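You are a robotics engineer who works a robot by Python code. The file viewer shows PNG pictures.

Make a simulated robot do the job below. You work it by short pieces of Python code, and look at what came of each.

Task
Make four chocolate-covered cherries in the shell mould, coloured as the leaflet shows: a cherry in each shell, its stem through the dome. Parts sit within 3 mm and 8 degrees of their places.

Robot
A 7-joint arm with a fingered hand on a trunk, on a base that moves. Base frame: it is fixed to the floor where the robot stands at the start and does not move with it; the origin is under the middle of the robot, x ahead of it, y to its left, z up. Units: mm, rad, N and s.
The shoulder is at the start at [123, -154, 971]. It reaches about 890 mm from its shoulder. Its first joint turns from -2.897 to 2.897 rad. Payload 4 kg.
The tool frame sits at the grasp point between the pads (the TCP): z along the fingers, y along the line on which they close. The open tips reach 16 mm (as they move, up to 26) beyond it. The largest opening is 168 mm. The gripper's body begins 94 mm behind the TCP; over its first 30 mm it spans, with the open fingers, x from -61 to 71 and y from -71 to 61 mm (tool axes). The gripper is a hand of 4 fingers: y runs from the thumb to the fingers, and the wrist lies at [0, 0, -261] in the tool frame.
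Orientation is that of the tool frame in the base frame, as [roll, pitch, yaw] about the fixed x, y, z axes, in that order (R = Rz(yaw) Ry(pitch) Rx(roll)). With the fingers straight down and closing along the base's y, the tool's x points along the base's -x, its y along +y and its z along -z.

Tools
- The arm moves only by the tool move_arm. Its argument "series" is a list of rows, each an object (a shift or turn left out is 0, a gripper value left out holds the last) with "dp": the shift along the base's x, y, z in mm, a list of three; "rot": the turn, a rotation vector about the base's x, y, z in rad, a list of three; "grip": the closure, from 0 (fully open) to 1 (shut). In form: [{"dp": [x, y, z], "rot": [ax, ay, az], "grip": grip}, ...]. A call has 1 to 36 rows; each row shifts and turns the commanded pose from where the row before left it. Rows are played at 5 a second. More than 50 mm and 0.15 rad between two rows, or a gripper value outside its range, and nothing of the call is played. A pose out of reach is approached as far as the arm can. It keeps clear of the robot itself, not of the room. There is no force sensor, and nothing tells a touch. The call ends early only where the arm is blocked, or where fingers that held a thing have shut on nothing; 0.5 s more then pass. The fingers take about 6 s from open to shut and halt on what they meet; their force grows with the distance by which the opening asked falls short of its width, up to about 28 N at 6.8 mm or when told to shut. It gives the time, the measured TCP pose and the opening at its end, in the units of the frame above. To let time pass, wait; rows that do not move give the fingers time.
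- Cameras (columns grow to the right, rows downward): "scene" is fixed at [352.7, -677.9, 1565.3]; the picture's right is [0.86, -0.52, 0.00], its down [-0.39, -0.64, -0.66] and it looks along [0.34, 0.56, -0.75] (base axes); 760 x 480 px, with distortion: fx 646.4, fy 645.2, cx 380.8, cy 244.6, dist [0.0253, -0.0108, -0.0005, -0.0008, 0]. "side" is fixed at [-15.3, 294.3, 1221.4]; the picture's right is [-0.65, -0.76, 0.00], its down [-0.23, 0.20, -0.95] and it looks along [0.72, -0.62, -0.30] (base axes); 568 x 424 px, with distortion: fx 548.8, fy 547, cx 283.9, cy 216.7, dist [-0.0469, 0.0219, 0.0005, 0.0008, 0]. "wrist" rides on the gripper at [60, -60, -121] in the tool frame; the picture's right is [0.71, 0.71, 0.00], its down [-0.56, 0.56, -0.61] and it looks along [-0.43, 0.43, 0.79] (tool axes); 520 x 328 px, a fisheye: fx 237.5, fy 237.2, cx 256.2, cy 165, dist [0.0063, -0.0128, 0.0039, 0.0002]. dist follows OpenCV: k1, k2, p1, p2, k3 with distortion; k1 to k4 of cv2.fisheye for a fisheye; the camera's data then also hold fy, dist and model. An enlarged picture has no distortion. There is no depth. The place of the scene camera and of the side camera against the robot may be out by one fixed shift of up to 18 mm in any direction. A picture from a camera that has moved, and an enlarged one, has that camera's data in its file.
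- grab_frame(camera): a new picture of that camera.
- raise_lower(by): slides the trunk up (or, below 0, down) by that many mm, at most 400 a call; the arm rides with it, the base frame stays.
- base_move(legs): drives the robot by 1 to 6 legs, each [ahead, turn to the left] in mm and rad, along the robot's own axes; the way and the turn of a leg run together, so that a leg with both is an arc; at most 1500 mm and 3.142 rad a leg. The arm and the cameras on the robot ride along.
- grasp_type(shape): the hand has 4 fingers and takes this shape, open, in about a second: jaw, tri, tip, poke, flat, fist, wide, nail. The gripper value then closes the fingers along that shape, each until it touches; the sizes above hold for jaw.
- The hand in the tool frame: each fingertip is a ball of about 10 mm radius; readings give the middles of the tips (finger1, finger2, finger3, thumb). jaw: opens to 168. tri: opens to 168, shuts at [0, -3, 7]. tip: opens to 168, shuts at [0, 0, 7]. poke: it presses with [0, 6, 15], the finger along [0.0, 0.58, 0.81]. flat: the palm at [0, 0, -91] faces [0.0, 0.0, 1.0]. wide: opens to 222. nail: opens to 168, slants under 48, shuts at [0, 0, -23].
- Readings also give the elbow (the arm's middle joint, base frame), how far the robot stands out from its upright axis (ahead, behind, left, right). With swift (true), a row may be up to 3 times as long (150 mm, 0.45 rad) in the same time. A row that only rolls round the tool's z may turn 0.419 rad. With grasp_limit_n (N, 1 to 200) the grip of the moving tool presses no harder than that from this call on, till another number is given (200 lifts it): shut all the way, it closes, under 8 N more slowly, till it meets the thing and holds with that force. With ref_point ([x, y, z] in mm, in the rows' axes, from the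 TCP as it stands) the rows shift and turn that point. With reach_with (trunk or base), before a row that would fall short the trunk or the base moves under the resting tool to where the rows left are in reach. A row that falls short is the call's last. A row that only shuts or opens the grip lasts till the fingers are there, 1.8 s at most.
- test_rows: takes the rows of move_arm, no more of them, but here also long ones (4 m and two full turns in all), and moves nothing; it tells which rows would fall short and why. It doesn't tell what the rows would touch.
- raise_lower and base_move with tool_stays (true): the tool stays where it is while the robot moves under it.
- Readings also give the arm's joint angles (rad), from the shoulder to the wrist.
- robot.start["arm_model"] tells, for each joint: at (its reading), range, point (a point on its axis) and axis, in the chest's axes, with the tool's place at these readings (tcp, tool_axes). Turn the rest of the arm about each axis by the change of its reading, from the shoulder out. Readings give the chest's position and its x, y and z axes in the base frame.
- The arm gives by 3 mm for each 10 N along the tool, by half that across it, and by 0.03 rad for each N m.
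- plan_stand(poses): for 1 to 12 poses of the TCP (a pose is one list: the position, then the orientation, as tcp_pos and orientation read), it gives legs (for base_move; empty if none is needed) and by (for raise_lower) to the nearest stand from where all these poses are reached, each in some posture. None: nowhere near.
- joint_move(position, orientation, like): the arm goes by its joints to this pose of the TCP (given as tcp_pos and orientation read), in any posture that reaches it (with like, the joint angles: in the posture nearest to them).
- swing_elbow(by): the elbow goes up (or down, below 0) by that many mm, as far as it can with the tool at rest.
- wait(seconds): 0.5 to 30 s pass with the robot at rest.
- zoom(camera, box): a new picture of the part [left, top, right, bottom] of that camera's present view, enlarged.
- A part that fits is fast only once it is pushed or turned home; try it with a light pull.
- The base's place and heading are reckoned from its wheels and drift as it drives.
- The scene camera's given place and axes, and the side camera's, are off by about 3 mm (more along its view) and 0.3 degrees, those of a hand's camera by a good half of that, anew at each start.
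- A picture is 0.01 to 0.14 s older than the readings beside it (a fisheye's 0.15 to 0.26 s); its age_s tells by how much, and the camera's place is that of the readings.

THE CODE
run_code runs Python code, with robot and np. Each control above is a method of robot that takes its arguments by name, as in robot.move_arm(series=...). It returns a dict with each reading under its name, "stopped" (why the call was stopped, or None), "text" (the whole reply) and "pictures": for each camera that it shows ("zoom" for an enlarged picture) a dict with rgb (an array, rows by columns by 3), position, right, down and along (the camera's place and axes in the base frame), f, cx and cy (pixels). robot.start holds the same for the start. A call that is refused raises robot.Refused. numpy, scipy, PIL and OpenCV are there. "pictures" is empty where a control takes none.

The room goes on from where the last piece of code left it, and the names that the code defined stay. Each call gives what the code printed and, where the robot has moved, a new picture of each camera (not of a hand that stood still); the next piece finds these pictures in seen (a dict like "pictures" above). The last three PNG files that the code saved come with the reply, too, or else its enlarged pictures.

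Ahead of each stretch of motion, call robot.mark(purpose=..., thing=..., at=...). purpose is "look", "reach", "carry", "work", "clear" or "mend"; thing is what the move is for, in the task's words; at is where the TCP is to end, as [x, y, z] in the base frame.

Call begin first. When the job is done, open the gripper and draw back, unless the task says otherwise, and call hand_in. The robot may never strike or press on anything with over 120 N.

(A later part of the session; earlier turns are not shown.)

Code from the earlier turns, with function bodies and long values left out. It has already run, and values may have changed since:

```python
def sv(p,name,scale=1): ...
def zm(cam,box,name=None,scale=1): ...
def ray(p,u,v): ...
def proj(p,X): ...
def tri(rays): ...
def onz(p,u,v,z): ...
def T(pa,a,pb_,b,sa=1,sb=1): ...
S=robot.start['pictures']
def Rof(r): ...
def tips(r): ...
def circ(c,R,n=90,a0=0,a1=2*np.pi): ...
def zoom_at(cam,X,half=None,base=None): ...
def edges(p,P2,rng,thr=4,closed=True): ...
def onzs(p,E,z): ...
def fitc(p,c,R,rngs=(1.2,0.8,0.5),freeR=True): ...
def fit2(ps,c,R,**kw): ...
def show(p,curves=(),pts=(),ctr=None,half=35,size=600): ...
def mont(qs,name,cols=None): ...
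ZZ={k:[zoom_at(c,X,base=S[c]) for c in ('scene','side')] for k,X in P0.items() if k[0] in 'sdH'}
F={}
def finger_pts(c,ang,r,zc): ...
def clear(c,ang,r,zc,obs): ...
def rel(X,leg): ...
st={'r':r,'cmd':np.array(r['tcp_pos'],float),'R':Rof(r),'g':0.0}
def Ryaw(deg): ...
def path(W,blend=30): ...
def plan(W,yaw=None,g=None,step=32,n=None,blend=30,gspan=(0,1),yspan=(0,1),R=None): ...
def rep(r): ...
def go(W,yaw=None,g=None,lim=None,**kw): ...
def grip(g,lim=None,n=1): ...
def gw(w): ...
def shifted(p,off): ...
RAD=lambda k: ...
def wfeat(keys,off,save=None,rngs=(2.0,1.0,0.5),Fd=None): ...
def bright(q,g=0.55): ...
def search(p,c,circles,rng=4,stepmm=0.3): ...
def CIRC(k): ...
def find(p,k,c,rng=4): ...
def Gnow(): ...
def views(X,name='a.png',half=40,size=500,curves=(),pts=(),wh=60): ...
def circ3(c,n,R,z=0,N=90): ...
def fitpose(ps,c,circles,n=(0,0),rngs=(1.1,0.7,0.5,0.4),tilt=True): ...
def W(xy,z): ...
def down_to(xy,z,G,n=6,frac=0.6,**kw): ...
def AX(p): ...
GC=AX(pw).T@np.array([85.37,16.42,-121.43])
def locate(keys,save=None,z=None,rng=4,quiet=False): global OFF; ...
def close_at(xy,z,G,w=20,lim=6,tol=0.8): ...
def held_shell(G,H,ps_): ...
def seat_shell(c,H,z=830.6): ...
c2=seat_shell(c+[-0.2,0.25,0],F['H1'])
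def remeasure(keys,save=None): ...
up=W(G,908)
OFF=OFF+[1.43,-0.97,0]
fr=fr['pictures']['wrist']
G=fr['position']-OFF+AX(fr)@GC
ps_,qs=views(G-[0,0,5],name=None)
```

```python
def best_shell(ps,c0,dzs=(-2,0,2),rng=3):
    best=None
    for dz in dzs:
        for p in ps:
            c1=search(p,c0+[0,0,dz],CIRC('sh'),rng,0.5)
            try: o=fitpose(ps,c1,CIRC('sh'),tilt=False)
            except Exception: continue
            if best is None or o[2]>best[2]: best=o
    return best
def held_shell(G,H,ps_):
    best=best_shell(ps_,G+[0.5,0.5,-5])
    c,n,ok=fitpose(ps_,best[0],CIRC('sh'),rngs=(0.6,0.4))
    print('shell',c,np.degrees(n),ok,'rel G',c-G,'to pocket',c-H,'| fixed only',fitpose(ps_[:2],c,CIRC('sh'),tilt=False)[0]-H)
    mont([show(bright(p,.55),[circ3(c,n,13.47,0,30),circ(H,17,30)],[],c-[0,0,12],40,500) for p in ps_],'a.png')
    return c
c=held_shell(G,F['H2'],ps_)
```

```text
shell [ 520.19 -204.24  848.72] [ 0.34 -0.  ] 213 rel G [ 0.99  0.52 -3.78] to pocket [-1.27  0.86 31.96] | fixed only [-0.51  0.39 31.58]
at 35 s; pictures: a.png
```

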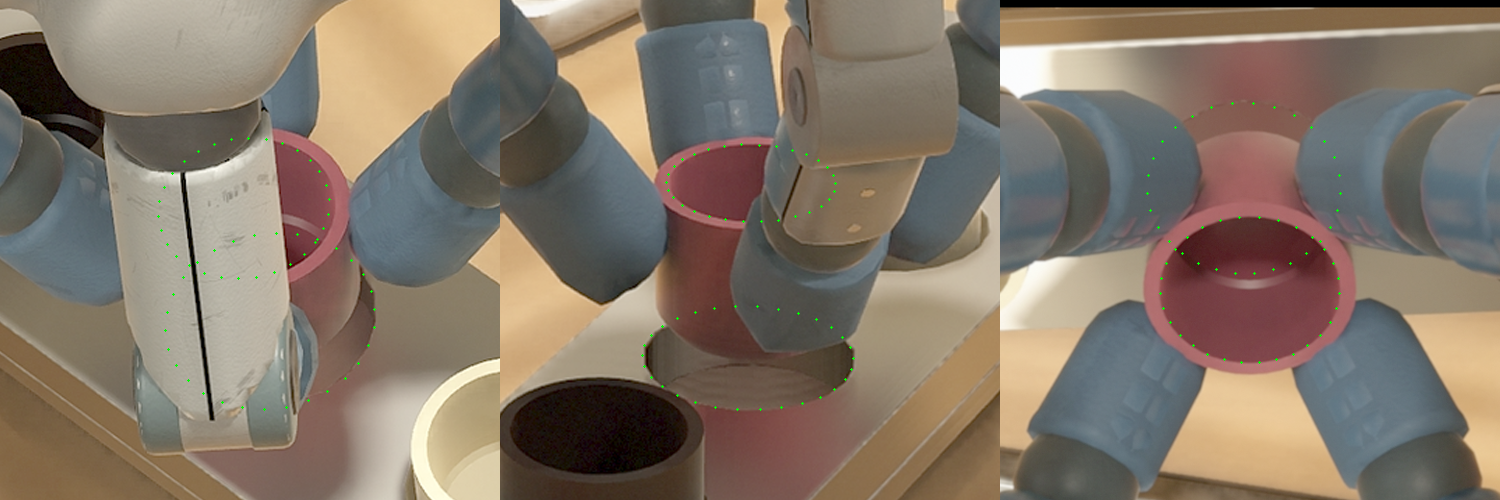

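```python
def seat_shell(c,H,z=831.0):
    d=np.r_[H[:2],z+H[2]-816.9]-c; t1=st['cmd']+d
    go([t1+[0,0,-d[2]*0.72],t1],n=6,blend=2)
    ps_,qs=views(c+d,name=None)
    c2,n,ok=best_shell(ps_[:2],c+d,(-1,0.5,2),2); print('seated',c2,ok,'to pocket',c2-H)
    mont([show(bright(p,.6),[circ3(c2,n,13.47,0,30),circ(H,17,30)],[],c2-[0,0,6],40,500) for p in ps_],'a.png')
    return c2
c2=seat_shell(F['H2']+[-0.8,0.55,31.7],F['H2'])
if c2[2]<833 and np.linalg.norm((c2-F['H2'])[:2])<1.8:
    robot.mark(purpose='clear',thing='pink shell',at=list(map(float,st['cmd']+[0,0,50])))
    r=grip(gw(44))
    K=np.array([0.7,9.0,-2]); OFF=np.array([1.5,7,0.])
    robot.mark(purpose='reach',thing='milk shell',at=list(map(float,W(F['sh_milk'],837))))
    r=go([st['cmd']+[0,0,60],W(F['sh_milk'],905),W(F['sh_milk'],885)],yaw=-31,blend=[30,20])
    G=locate(['sh_milk','d_white','d_dark','d_milk','d_pink'],'b.png')
    F['sh_pink']=np.r_[F['H2'][:2],830.2]; remeasure(['sh_pink','H4'],'c.png')
```

```text
t 36.4 tcp [523.6, -197.2, 835.6] cmd [ 524.26 -196.65  832.4 ] ori [3.137, -0.002, 2.669] w 30.4 stopped None
  tips [[23.4, -0.1, 5.7], [-0.1, 24.9, 6.0], [-23.7, 0.1, 6.6], [0.0, -24.3, 6.0]] q [0.96, -1.073, 0.192, 2.286, -0.003, 0.663, -1.18] chest [108.3, -9.5, 1050.8]
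seated [ 521.02 -206.22  832.88] 103 to pocket [-0.44 -1.12 16.12]
t 37.8 tcp [524.0, -197.7, 835.6] cmd [ 524.26 -196.65  832.4 ] ori [-3.141, 0.005, 2.668] w 47.7 stopped None
  tips [[32.2, -0.2, 6.4], [-0.2, 32.8, 6.2], [-31.2, 0.3, 6.3], [0.2, -33.7, 5.9]] q [0.96, -1.077, 0.19, 2.288, 0.0, 0.66, -1.18] chest [108.4, -9.5, 1050.7]
t 41.0 tcp [737.1, -29.0, 885.0] cmd [736.54 -26.72 883.  ] ori [-3.141, -0.003, 2.606] w 46.2 stopped None
  tips [[30.9, 0.2, 5.6], [-0.3, 30.8, 5.8], [-31.2, 0.3, 6.3], [-1.1, -32.0, 6.0]] q [0.44, -0.845, 0.593, 1.468, -0.005, 1.084, -0.822] chest [110.1, -10.8, 1051.0]
   sh_milk [-1.02 -0.15  0.  ] 13.43 1.0 True
   d_white [-0.91  0.34  0.  ] 2.75 1.0 True
   d_dark [-0.37  0.    0.  ] 2.83 1.0 True
   d_milk [-0.75 -0.12  0.  ] 2.87 0.96 True
   d_pink [-1.   -0.05  0.  ] 2.83 1.0 True
OFF [ 0.99  6.88 -0.71] res [0.17 0.08 0.2  0.11 0.04] G [736.95 -36.8  885.16] cmd-G [-0.42 10.08 -2.16] tcp-G [ 0.15  7.8  -0.16]
sh_pink [ 521.49 -205.7   830.34] moved [ 0.03 -0.6   0.14] [1.0, 1.0] 0.38
H4 [ 558.04 -302.77  817.02] moved [-0.   -0.03  0.01] [0.74, 0.61] 0.34
at 41 s; pictures: scene, wrist, side, a.png, b.png, c.png
```

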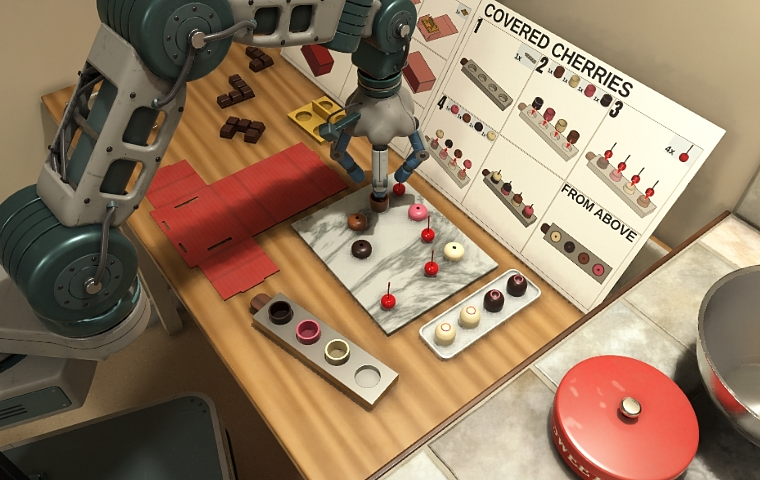

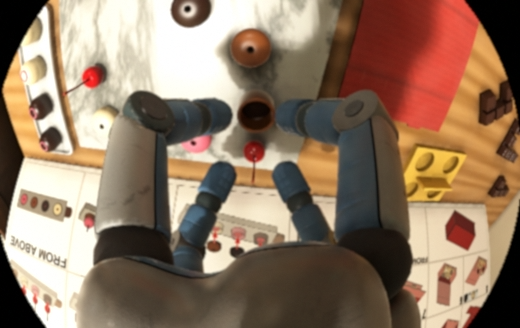

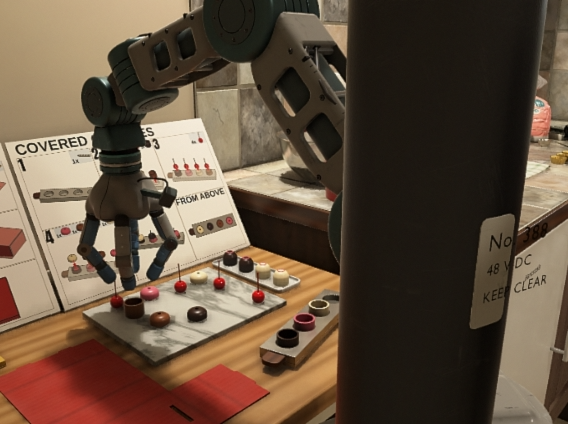

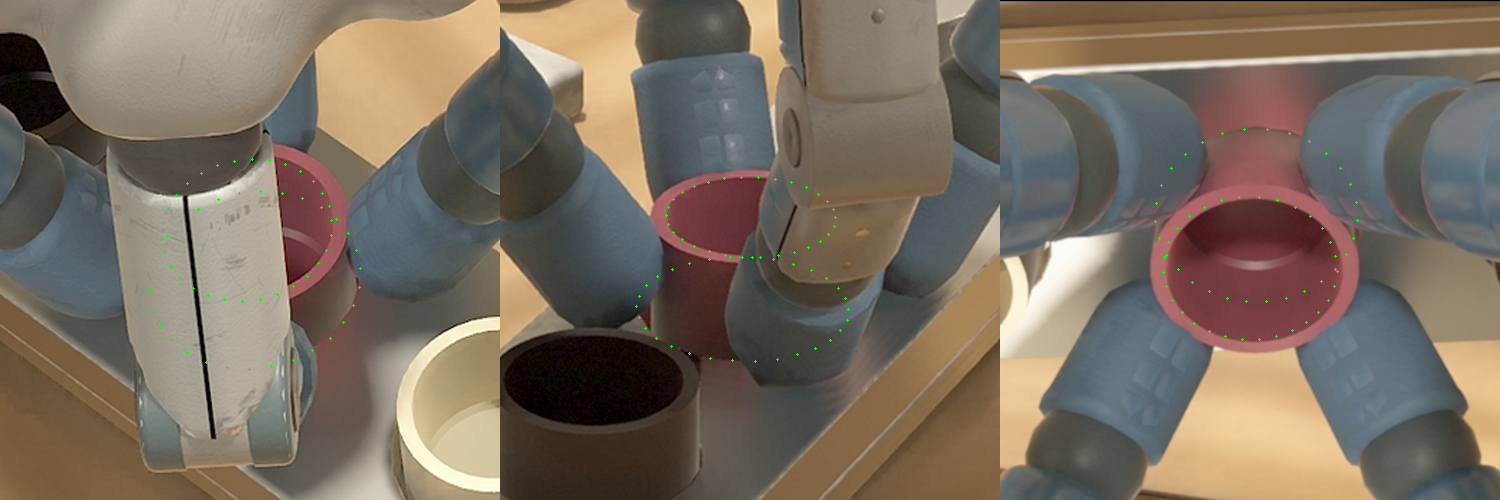

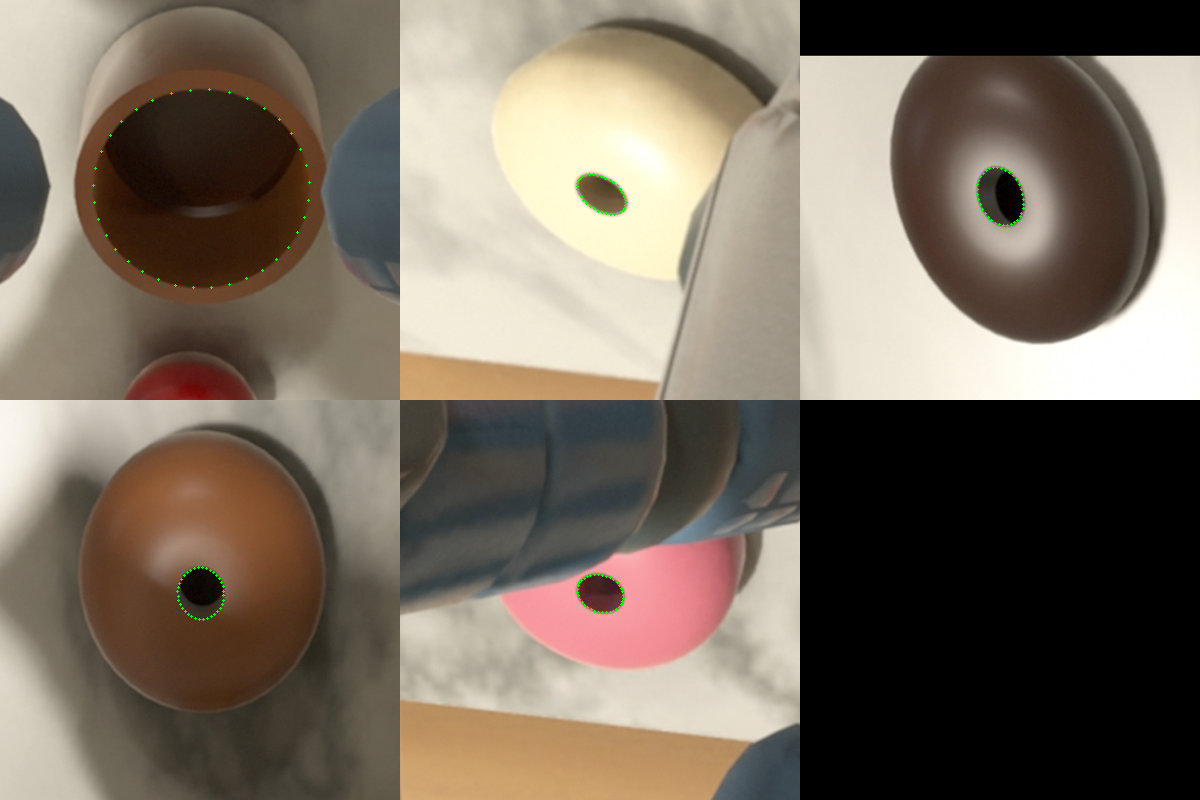

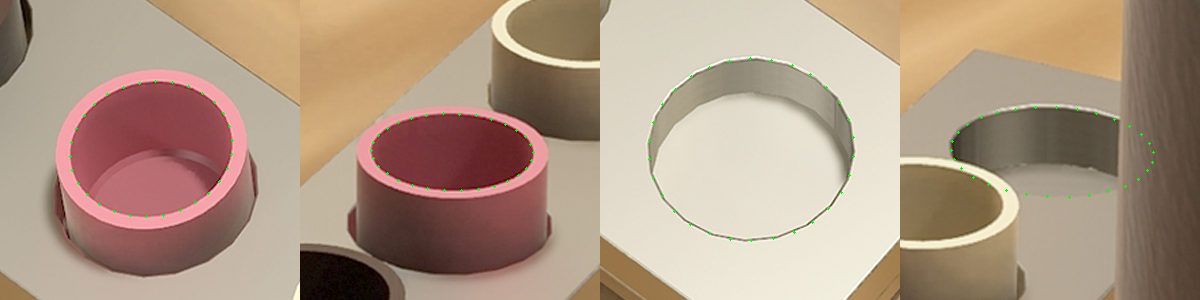

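```python
r=down_to(F['sh_milk'],836.8,G)
G=locate(['sh_milk','d_white','d_dark','d_pink','d_milk'])
assert np.linalg.norm(G[:2]-F['sh_milk'][:2])<4
G=close_at(F['sh_milk'],836.8,G,lim=3,tol=1.3)
K=st['cmd']-G
ps_,qs=views(F['sh_milk'],name='c.png')
assert 26<st['r']['width']<33
robot.mark(purpose='carry',thing='milk shell',at=list(map(float,W(F['H4'],837))))
up=W(G,905); K=np.array([3,9.2,-2.3])
r=go([up,W([635,-170],908),W(F['H4'],895),W(F['H4'],852)],yaw=-27,blend=[16,40,22],yspan=(0.25,0.9))
OFF=np.array([4,7.5,0.])
G=locate(['sh_dark','sh_white','sh_pink'],'b.png',z=852.5)
ps_,qs=views(G-[0,0,5],name=None)
c=held_shell(G,F['H4'],ps_)
```

```text
t 42.5 tcp [734.2, -27.7, 836.2] cmd [735.42 -25.64 834.64] ori [-3.141, -0.003, 2.606] w 46.2 stopped None
  tips [[30.9, 0.2, 5.6], [-0.3, 30.8, 5.8], [-31.2, 0.3, 6.3], [-1.1, -32.0, 6.0]] q [0.449, -0.86, 0.668, 1.522, -0.005, 0.953, -0.819] chest [110.1, -10.9, 1051.0]
   sh_milk [1.47 0.52 0.  ] 13.56 1.0 True
   d_white [ 1.9  -0.36  0.  ] 2.76 1.0 True
   d_dark [ 1.35 -0.05  0.  ] 2.89 1.0 True
   d_pink [1.75 0.07 0.  ] 2.86 1.0 True
   d_milk [1.18 0.33 0.  ] 2.92 0.99 True
OFF [ 2.11  7.18 -0.02] res [0.15 0.09 0.18 0.09 0.12] G [734.58 -35.1  837.43] cmd-G [ 0.84  9.46 -2.79] tcp-G [-0.38  7.4  -1.23]
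t 43.8 tcp [734.9, -27.6, 836.6] cmd [736.67 -26.26 834.01] ori [-3.141, -0.003, 2.606] w 28.4 stopped None
  tips [[22.9, -0.5, 5.8], [-0.5, 23.1, 7.1], [-23.0, 0.7, 5.7], [0.4, -22.6, 5.6]] q [0.447, -0.857, 0.672, 1.518, -0.005, 0.953, -0.82] chest [110.0, -10.8, 1051.0]
t 47.7 tcp [560.2, -296.3, 850.1] cmd [ 561.04 -293.57  849.7 ] ori [3.141, -0.001, 2.669] w 29.0 stopped None
  tips [[22.9, -0.5, 5.8], [-0.5, 23.1, 7.1], [-23.0, 0.7, 5.7], [0.4, -22.6, 5.6]] q [1.026, -0.887, 0.354, 1.983, -0.002, 0.805, -1.436] chest [109.3, -11.8, 1051.3]
   sh_dark [1.01 2.88 0.  ] 13.56 0.96 True
   sh_white [2.09 1.06 0.  ] 13.44 0.21 False
   sh_pink [1.39 1.96 0.  ] 13.58 0.68 True
OFF [ 5.2   9.92 -1.58] res [] G [ 557.56 -307.54  852.5 ] cmd-G [ 3.47 13.98 -2.8 ] tcp-G [ 2.64 11.24 -2.4 ]
shell [ 558.   -307.34  848.14] [0.07 0.45] 193 rel G [ 0.44  0.21 -4.36] to pocket [-0.03 -4.57 31.12] | fixed only [-0.12 -4.35 30.24]
at 48 s; pictures: scene, wrist, side, c.png, b.png, a.png
```

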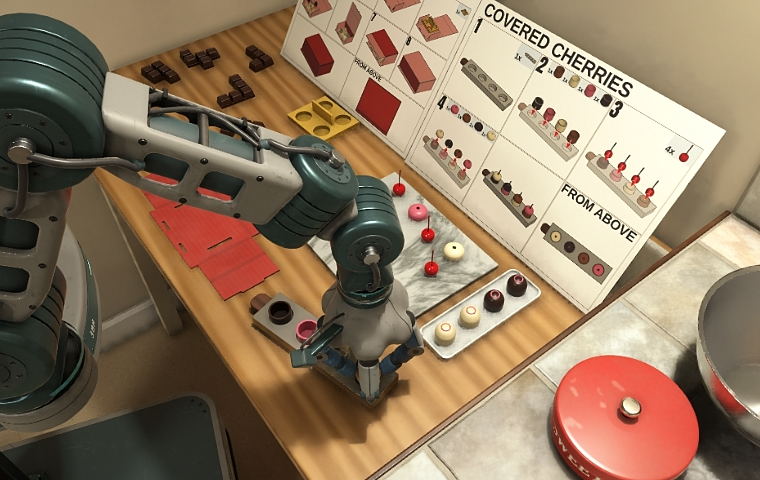

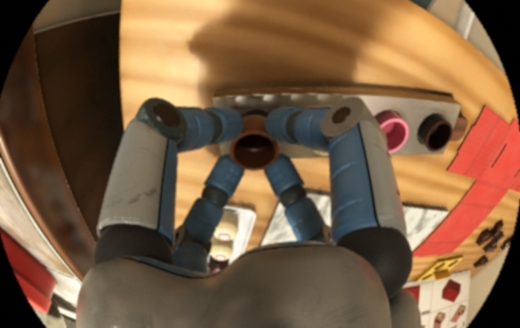

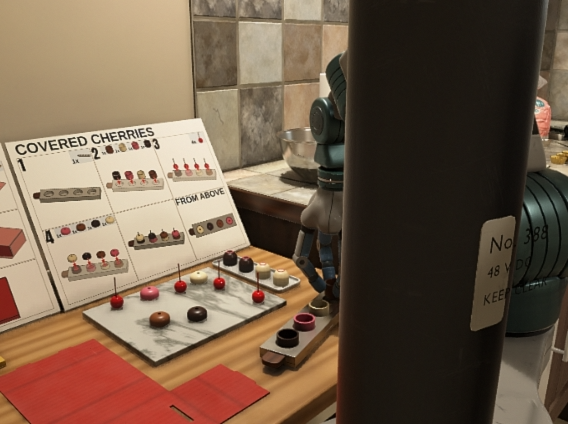

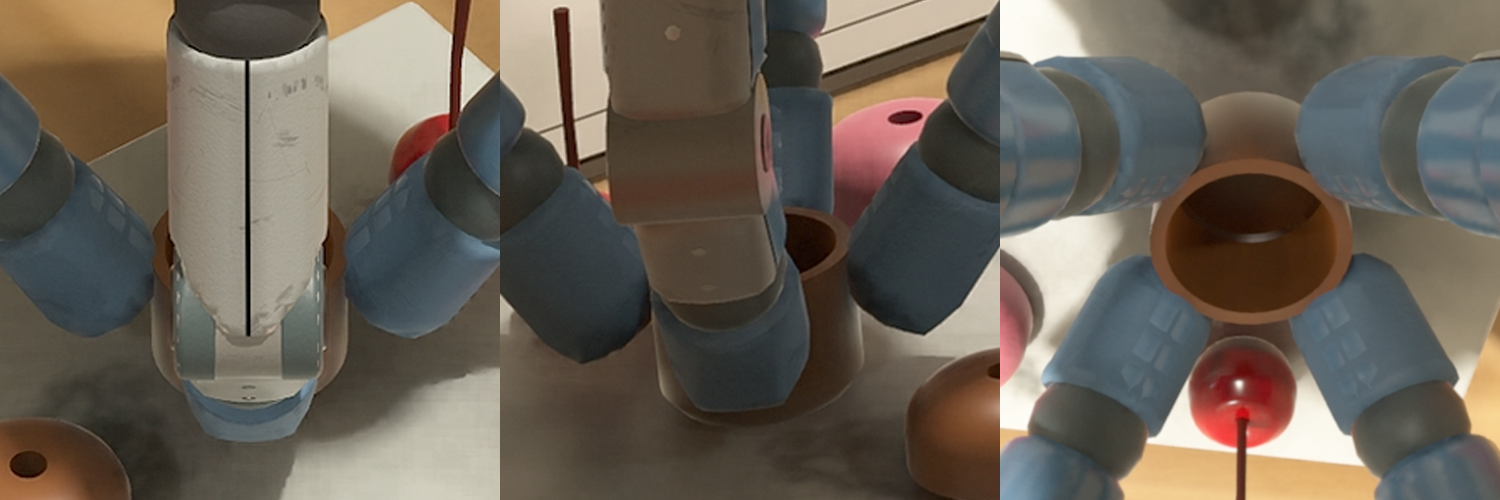

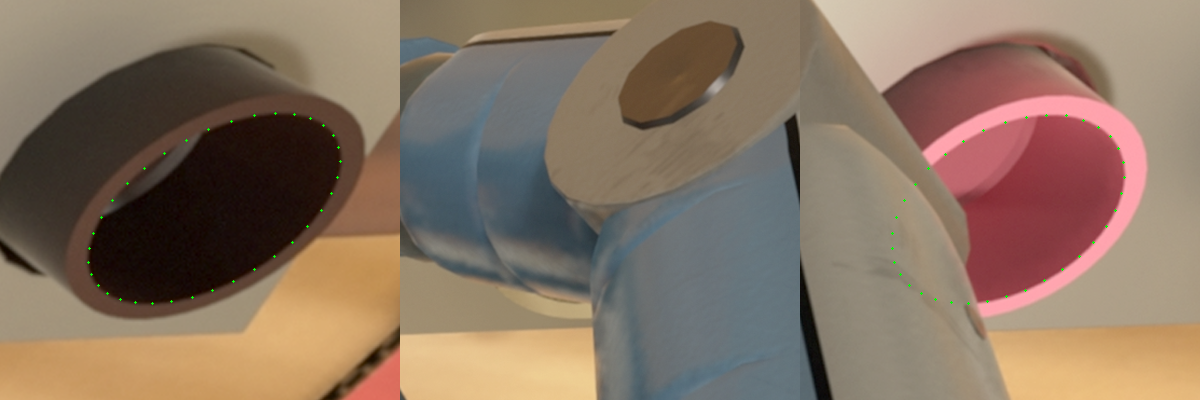

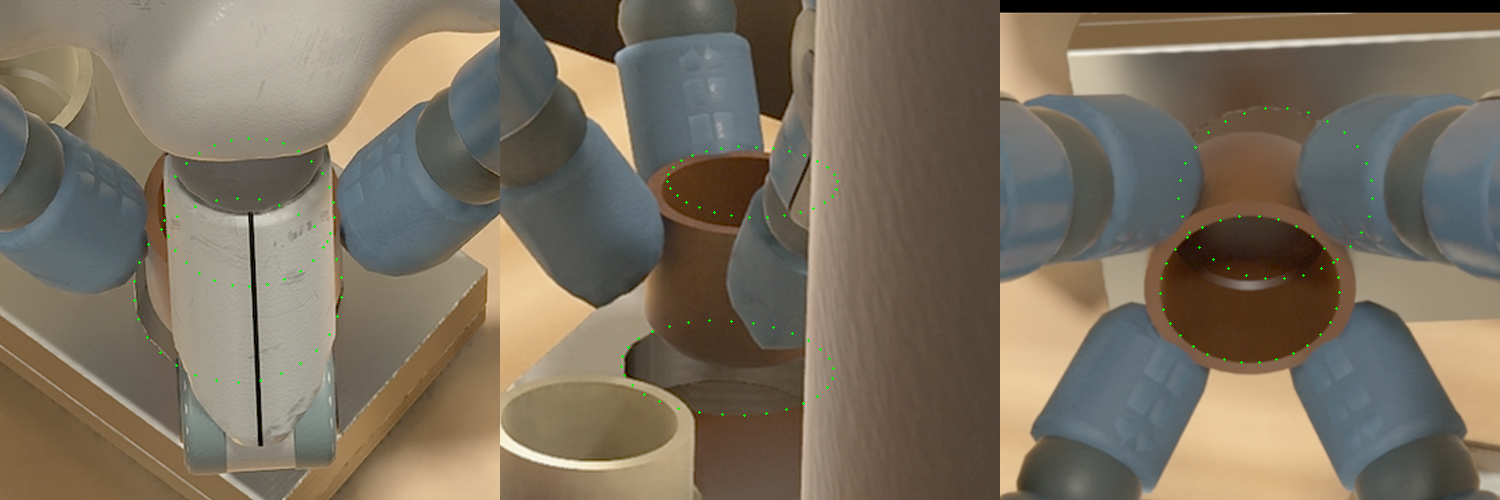

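```python
G=locate(['sh_dark','sh_pink'],z=850.6)
ps_,qs=views(G-[0,0,5],name=None)
c=held_shell(G,F['H4'],ps_)
```

```text
sh_dark [-0.54 -1.88  0.  ] 13.38 0.96 True
   sh_pink [-0.44 -2.16  0.  ] 13.41 0.68 True
OFF [4.71 7.9  0.32] res [] G [ 558.06 -305.52  850.6 ] cmd-G [ 2.98 11.96 -0.9 ] tcp-G [ 2.14  9.22 -0.5 ]
shell [ 558.05 -305.45  846.89] [0.66 0.84] 220 rel G [-0.01  0.08 -3.71] to pocket [ 0.01 -2.68 29.87] | fixed only [-0.15 -2.94 29.67]
at 48 s; pictures: a.png
```

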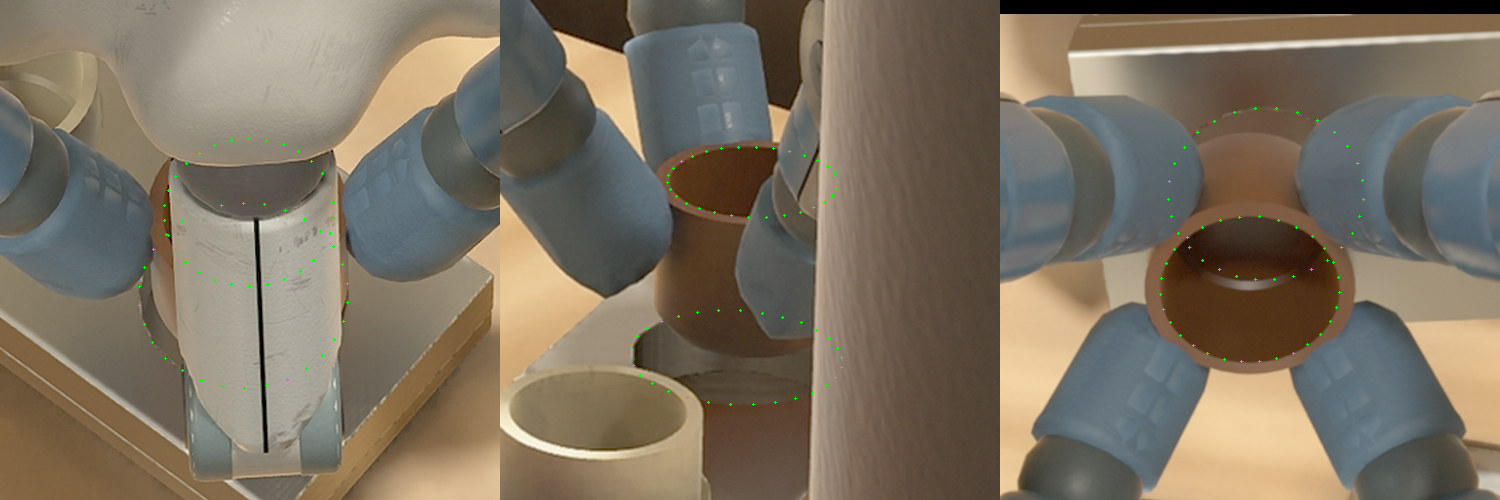

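```python
c2=seat_shell(c+[-0.1,-0.1,0],F['H4'],z=832.3)
if c2[2]<834.5 and np.linalg.norm((c2-F['H4'])[:2])<2.2:
    robot.mark(purpose='clear',thing='milk shell',at=list(map(float,st['cmd']+[0,0,50])))
    r=grip(gw(42))
    K=np.array([1.5,10.5,-1.5]); OFF=np.array([2.7,7.3,0.5])
    robot.mark(purpose='reach',thing='cherry',at=list(map(float,W(F['stemD'],857))))
    r=go([st['cmd']+[0,0,65],W(F['stemD'],905),W(F['stemD'],887)],g=gw(20),gspan=(0.25,1),blend=[30,18])
    F['sh_milk']=np.r_[F['H4'][:2],830.5]; remeasure(['sh_milk'],'c.png')
    G=locate(['d_white','d_dark','d_milk','d_pink','sh_milk'],'b.png')
```

```text
t 49.3 tcp [561.0, -293.3, 836.4] cmd [ 561.12 -290.79  835.23] ori [3.141, -0.001, 2.669] w 29.0 stopped None
  tips [[22.9, -0.5, 5.8], [-0.5, 23.1, 7.1], [-23.0, 0.7, 5.7], [0.4, -22.6, 5.6]] q [1.021, -0.892, 0.379, 2.002, 0.0, 0.761, -1.426] chest [109.3, -11.8, 1051.3]
seated [ 558.48 -302.44  833.08] 88 to pocket [ 0.44  0.33 16.06]
t 50.3 tcp [561.1, -293.1, 836.5] cmd [ 561.12 -290.79  835.23] ori [-3.141, 0.0, 2.672] w 42.1 stopped None
  tips [[30.3, 0.3, 5.6], [0.3, 31.0, 7.4], [-29.3, 0.1, 6.3], [0.6, -30.1, 7.5]] q [1.021, -0.892, 0.379, 2.002, 0.0, 0.761, -1.426] chest [109.3, -11.7, 1051.3]
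t 52.6 tcp [646.0, -205.1, 886.4] cmd [ 646.11 -204.22  885.5 ] ori [3.141, 0.0, 2.669] w 22.7 stopped None
  tips [[16.3, 0.2, 5.1], [-0.4, 17.8, 5.5], [-16.3, -0.8, 5.2], [0.5, -16.7, 5.2]] q [0.824, -0.915, 0.401, 1.763, 0.0, 0.977, -1.206] chest [109.2, -11.7, 1051.6]
sh_milk [ 557.94 -301.93  830.54] moved [-0.09  0.83  0.04] [1.0, 0.89] 0.29
   d_white [-1.48  0.1   0.  ] 2.77 1.0 True
   d_dark [ 10346.1  -10306.19      0.  ] 14612.29 0.17 False
   d_milk failed
   d_pink failed
   sh_milk [-0.54 -0.06  0.  ] 13.48 0.38 False
OFF [1.22 7.4  0.5 ] res [] G [ 645.19 -214.53  886.64] cmd-G [ 0.92 10.31 -1.14] tcp-G [ 0.81  9.43 -0.24]
at 53 s; pictures: scene, wrist, side, a.png, c.png, b.png
```

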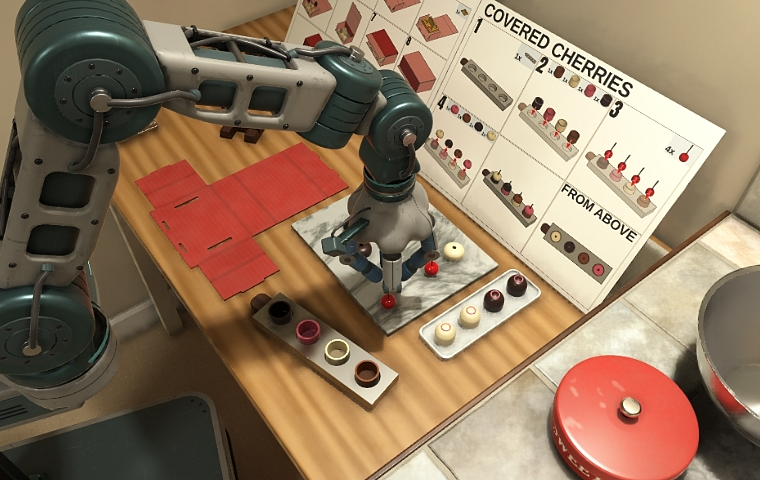

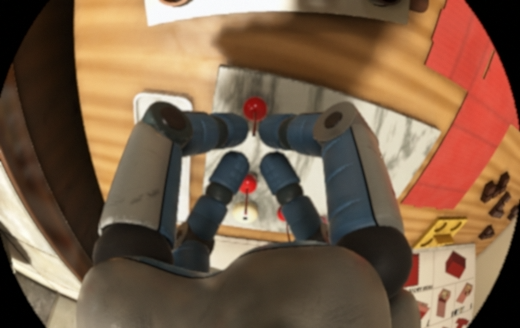

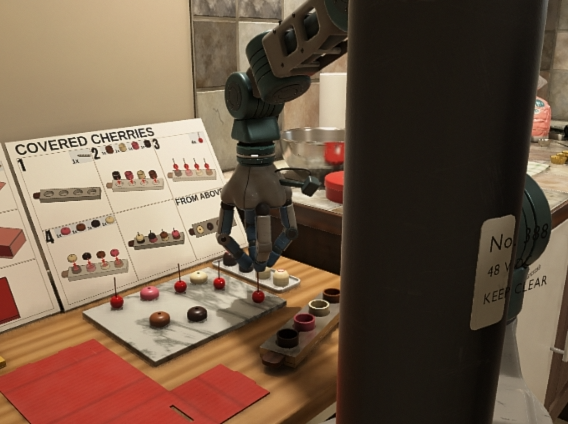

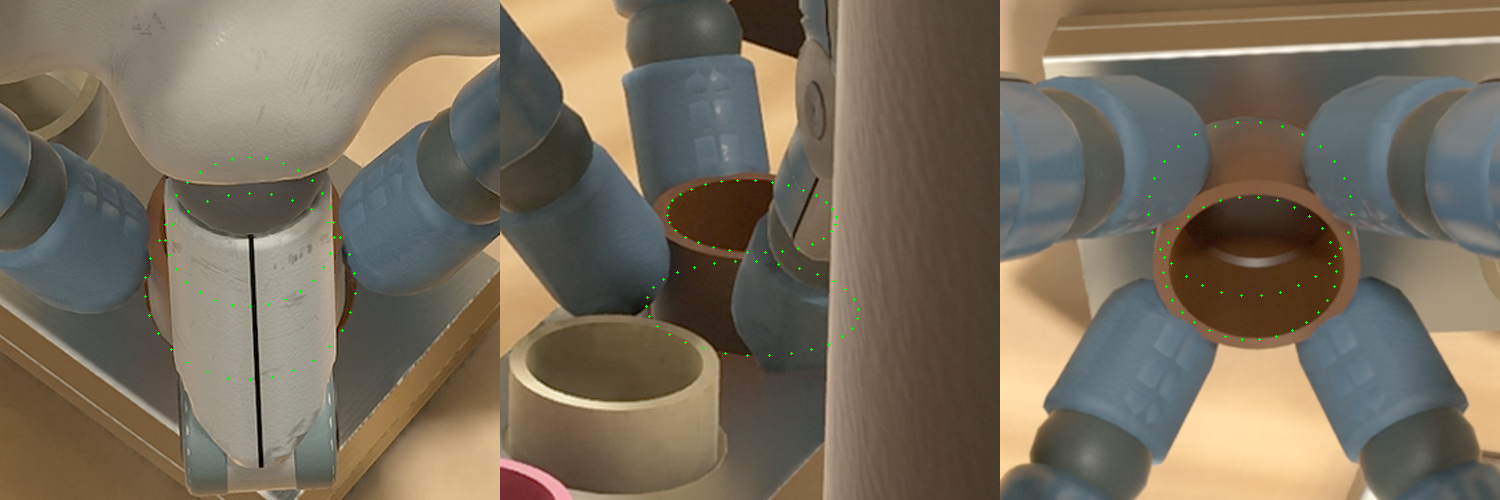

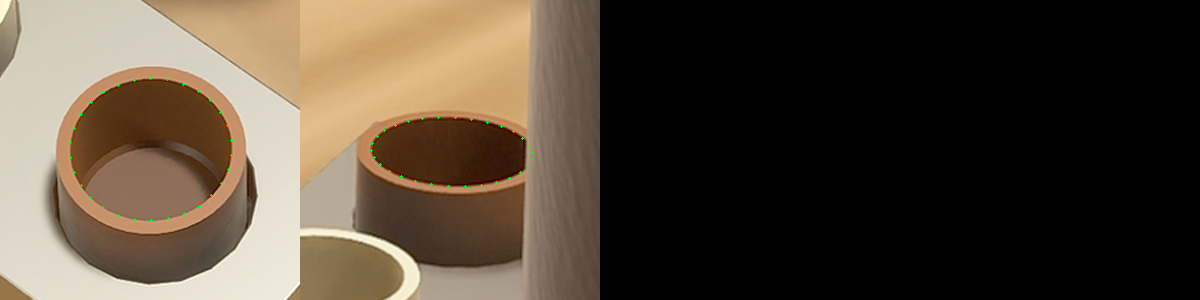

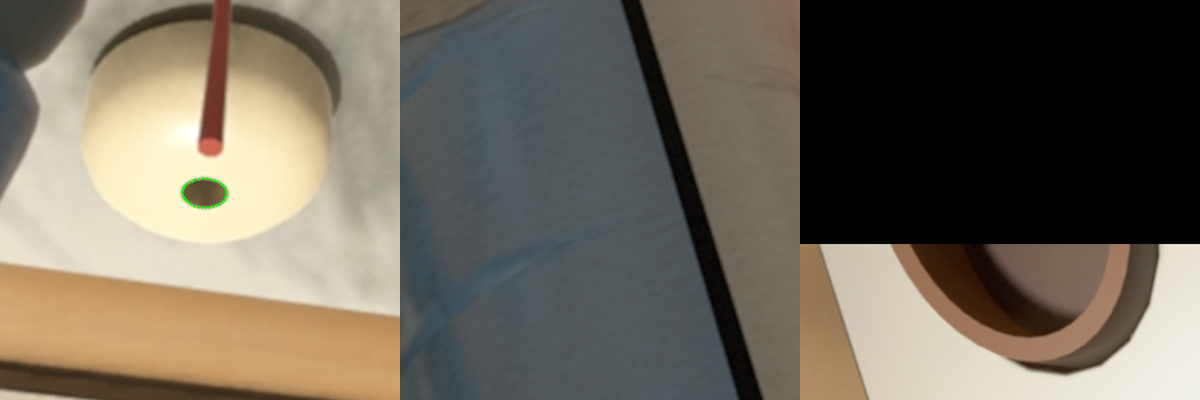

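```python
RAD=lambda k: 13.47 if k[:2]=='sh' else 1.45 if k[:2]=='st' else 2.88 if k[0]=='d' else 17.0
def CIRC(k): return [(13.47,0),(15.9,0)] if k[:2]=='sh' else [(RAD(k),0)]
def find(p,k,c,rng=4):
    if k[:2]=='st':
        c=search(p,c,CIRC(k),rng,0.2); c=search(p,c,CIRC(k),0.3,0.06); c2,R,ok=fitc(p,c,1.45,rngs=(0.3,),freeR=False); return c2,R,ok
    c=search(p,c,CIRC(k),rng); return fitc(p,c,RAD(k),rngs=(0.7,0.5))
qs=[]
for k in ['stemA','stemB','stemC','stemD']:
    rs=[find(p,k,F[k],2) for p in ZZ[k]]
    X,e=tri([(p['position'],(r_[0]-p['position'])/np.linalg.norm(r_[0]-p['position'])) for p,r_ in zip(ZZ[k],rs)])
    print(k,X,X-F[k],[round(r_[2],2) for r_ in rs],e[0]); F[k]=X
    qs+=[show(bright(p,.7),[circ(r_[0],1.45,12)],[],X-[0,0,4],10,300) for p,r_ in zip(ZZ[k],rs)]
mont(qs,'c.png',4)
G=locate(['d_white','stemD','stemC'],'b.png',rng=2.5)
ps_,qs=views(G-[0,0,25],pts=[G-[0,0,9],F['stemD']])
```

```text
stemA [780.83 -27.45 859.5 ] [ 0.09 -0.5  -0.64] [0.51, 0.5] 0.7290626634296705
stemB [ 763.88 -135.26  860.54] [0.13 0.36 0.05] [0.71, 0.24] 0.1385557058964389
stemC [ 729.95 -196.59  859.45] [-0.12 -0.66 -0.49] [0.62, 0.46] 0.5109617658608343
stemD [ 645.14 -214.39  860.4 ] [ 0.53  0.33 -0.29] [0.72, 0.42] 0.313344060902213
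   d_white [0. 0. 0.] 2.77 1.0 True
   stemD [ 0.81 -0.23  0.  ] 1.45 0.61 True
   stemC [2.02 0.84 0.  ] 1.45 0.73 True
OFF [1.76 7.5  0.92] res [0.67 0.4  0.81] G [ 644.65 -214.63  886.22] cmd-G [ 1.46 10.41 -0.72] tcp-G [1.35 9.53 0.18]
at 53 s; pictures: c.png, b.png, a.png
```

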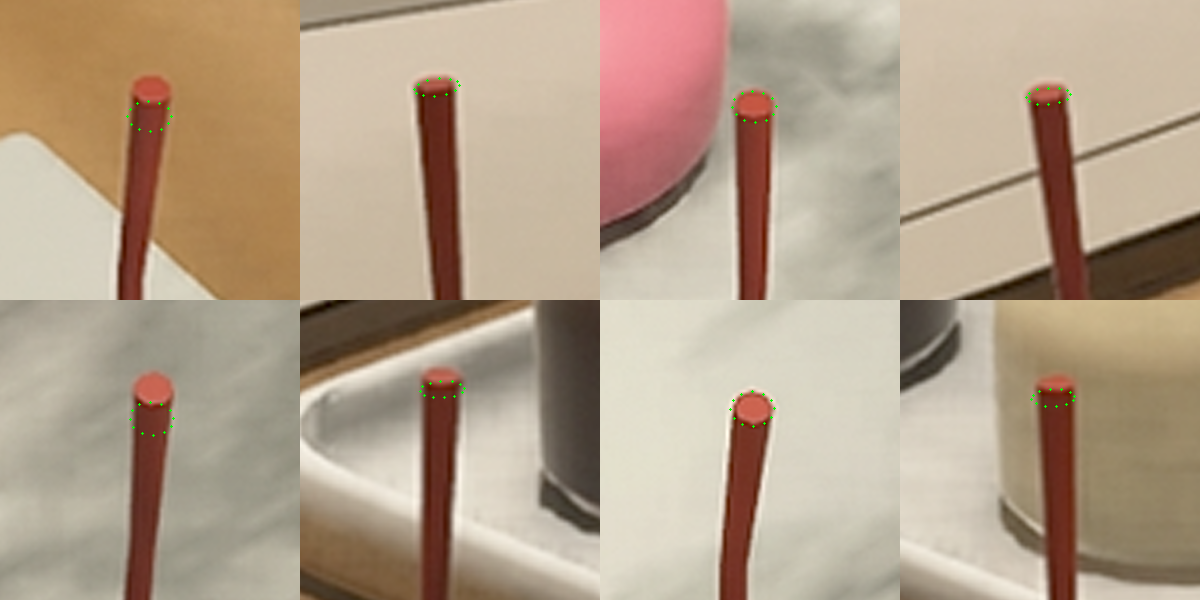

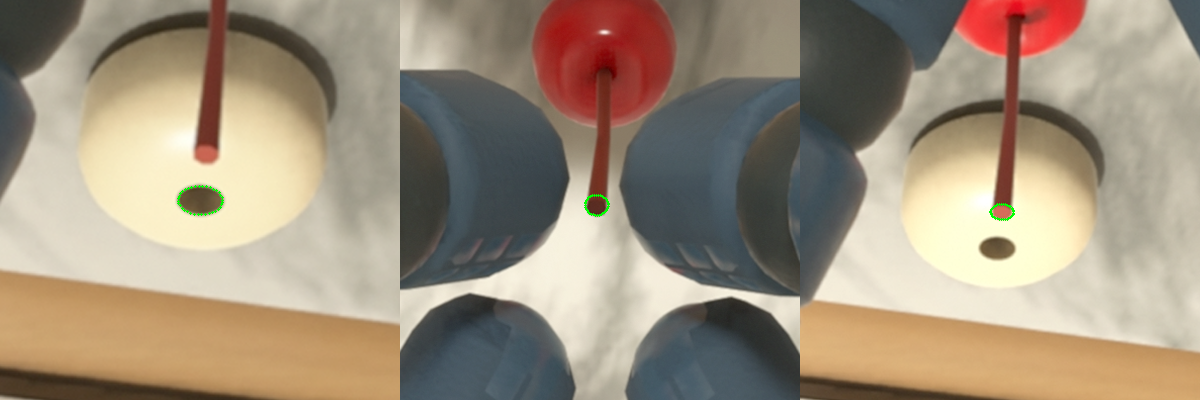

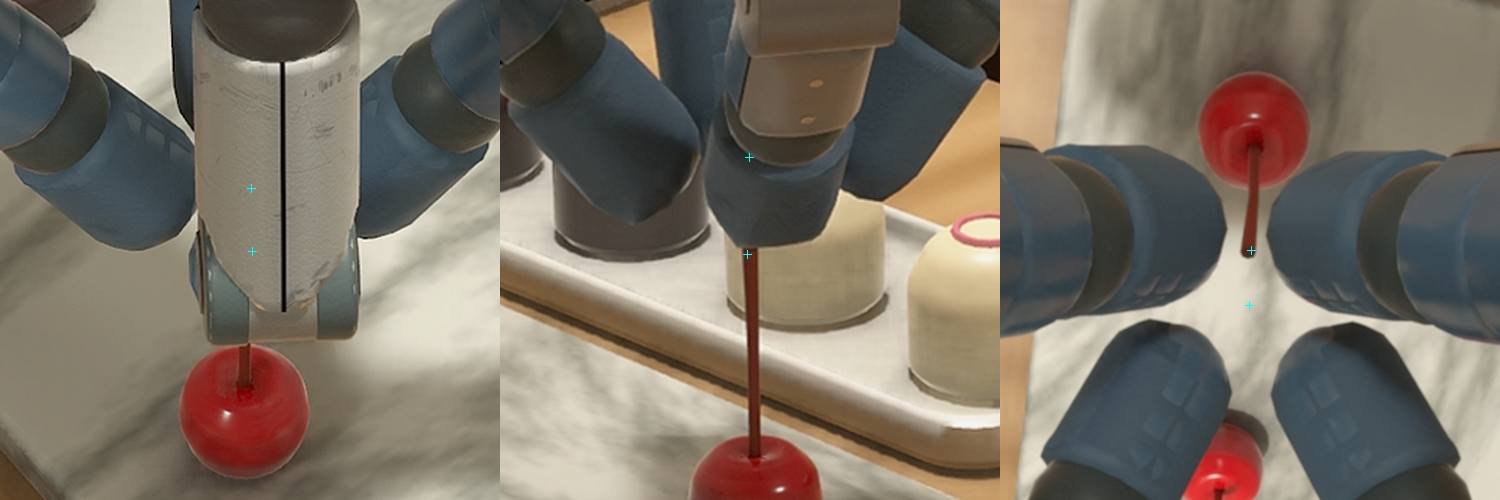

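```python
man={'stemA':((151,90),(135,83)),'stemB':((153,104),(148,91)),'stemC':((153,88),(141,77)),'stemD':((152,108),(156,83))}
for k,(a,b) in man.items():
    q=[show(p,[],[],F[k]-[0,0,4],10,300) for p in ZZ[k]]; X,e=T(q[0],a,q[1],b); print(k,X,e); F[k]=X
RAD=lambda k: 13.47 if k[:2]=='sh' else 1.25 if k[:2]=='st' else 2.88 if k[0]=='d' else 17.0
def find(p,k,c,rng=4):
    if k[:2]=='st':
        c=search(p,c,CIRC(k),rng,0.15); c=search(p,c,CIRC(k),0.2,0.05); return c,1.25,0.9
    c=search(p,c,CIRC(k),rng); return fitc(p,c,RAD(k),rngs=(0.7,0.5))
G=locate(['d_white','stemD','stemC'],'b.png',rng=2.5)
def stem_xy(k): return 0.6*F['ch'+k][:2]+0.4*F['stem'+k][:2]
r=down_to(stem_xy('D'),857,G,n=5)
G=locate(['d_white','stemD','stemC'],'b.png',rng=2.5,z=857)
ps_,qs=views(G-[0,0,15],pts=[G-[0,0,9],F['stemD']])
```

```text
stemA [781.07 -27.02 860.37] 0.03
stemB [ 763.79 -135.29  860.85] 0.14
stemC [ 730.1  -196.07  860.88] 0.21
stemD [ 644.98 -214.76  861.25] 0.15
   d_white [-1.03 -0.22  0.  ] 2.77 1.0 True
   stemD [ 0.   -0.15  0.  ] 1.25 0.9 True
   stemC [-0.6  -0.25  0.  ] 1.25 0.9 True
OFF [ 2.52  7.64 -0.44] res [0.14 0.06 0.12] G [ 643.88 -214.77  887.58] cmd-G [ 2.23 10.55 -2.08] tcp-G [ 2.12  9.67 -1.18]
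t 54.0 tcp [645.5, -205.8, 858.1] cmd [ 646.68 -203.99  854.92] ori [3.141, 0.0, 2.669] w 22.1 stopped None
  tips [[14.5, -0.2, 5.0], [-0.3, 17.7, 5.5], [-16.3, -0.8, 5.2], [0.5, -16.7, 5.2]] q [0.826, -0.916, 0.457, 1.792, 0.0, 0.89, -1.204] chest [109.4, -11.7, 1051.6]
   d_white [-0.29  0.09  0.  ] 2.8 0.68 True
   stemD [0.7 0.1 0. ] 1.25 0.9 True
   stemC [-0.1 -0.2  0. ] 1.25 0.9 True
OFF [2.63 7.64 0.69] res [] G [ 645.11 -214.12  857.  ] cmd-G [ 1.57 10.14 -2.08] tcp-G [0.39 8.32 1.1 ]
at 54 s; pictures: scene, wrist, side, b.png, a.png
```

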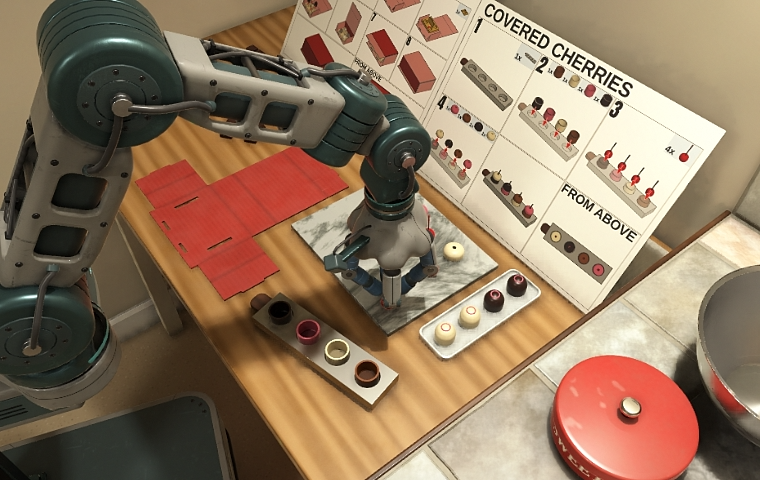

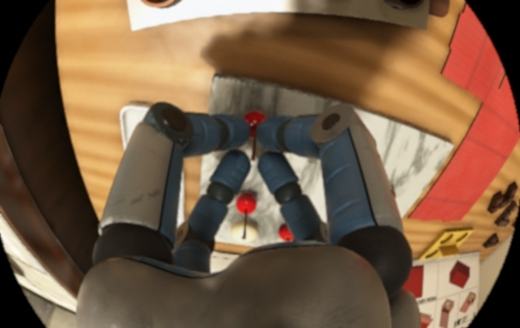

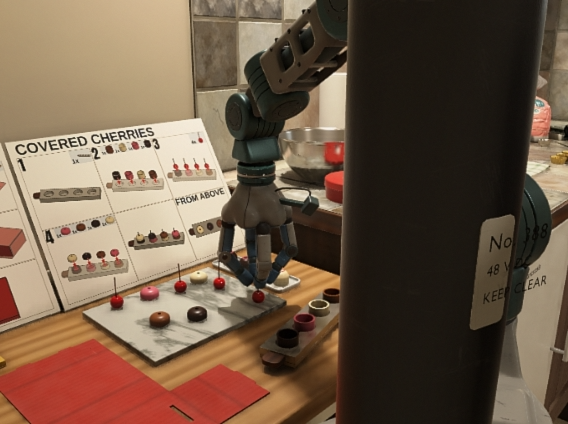

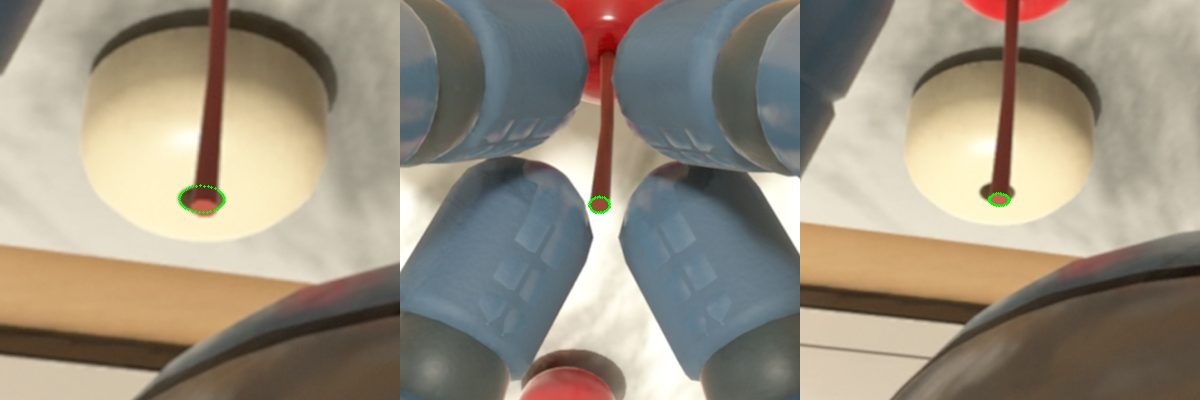

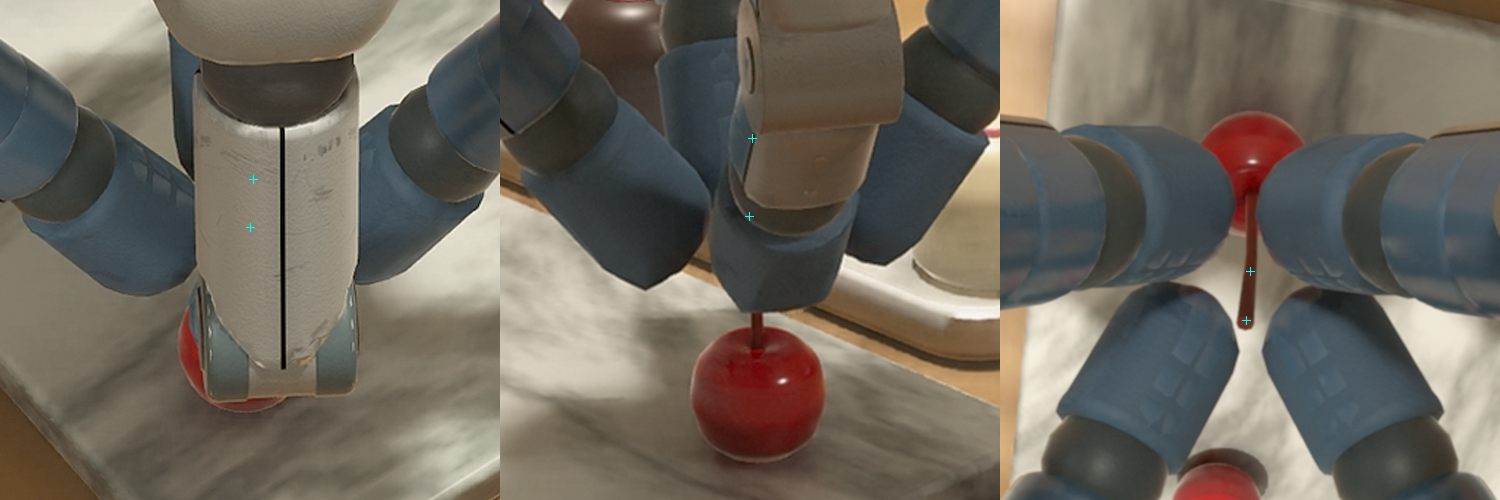

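```python
r=grip(1.0,lim=4)
ps_,qs=views(G-[0,0,15],pts=[F['stemD']],half=30)
```

```text
t 55.4 tcp [645.5, -205.8, 858.4] cmd [ 646.68 -203.99  854.92] ori [3.141, 0.0, 2.669] w 0.0 stopped None
  tips [[11.3, -0.2, 7.6], [-0.1, 11.2, 7.7], [-10.8, 0.2, 8.1], [0.0, -10.2, 7.2]] q [0.826, -0.916, 0.457, 1.794, 0.0, 0.89, -1.204] chest [109.3, -11.7, 1051.6]
at 55 s; pictures: scene, wrist, side, a.png
```

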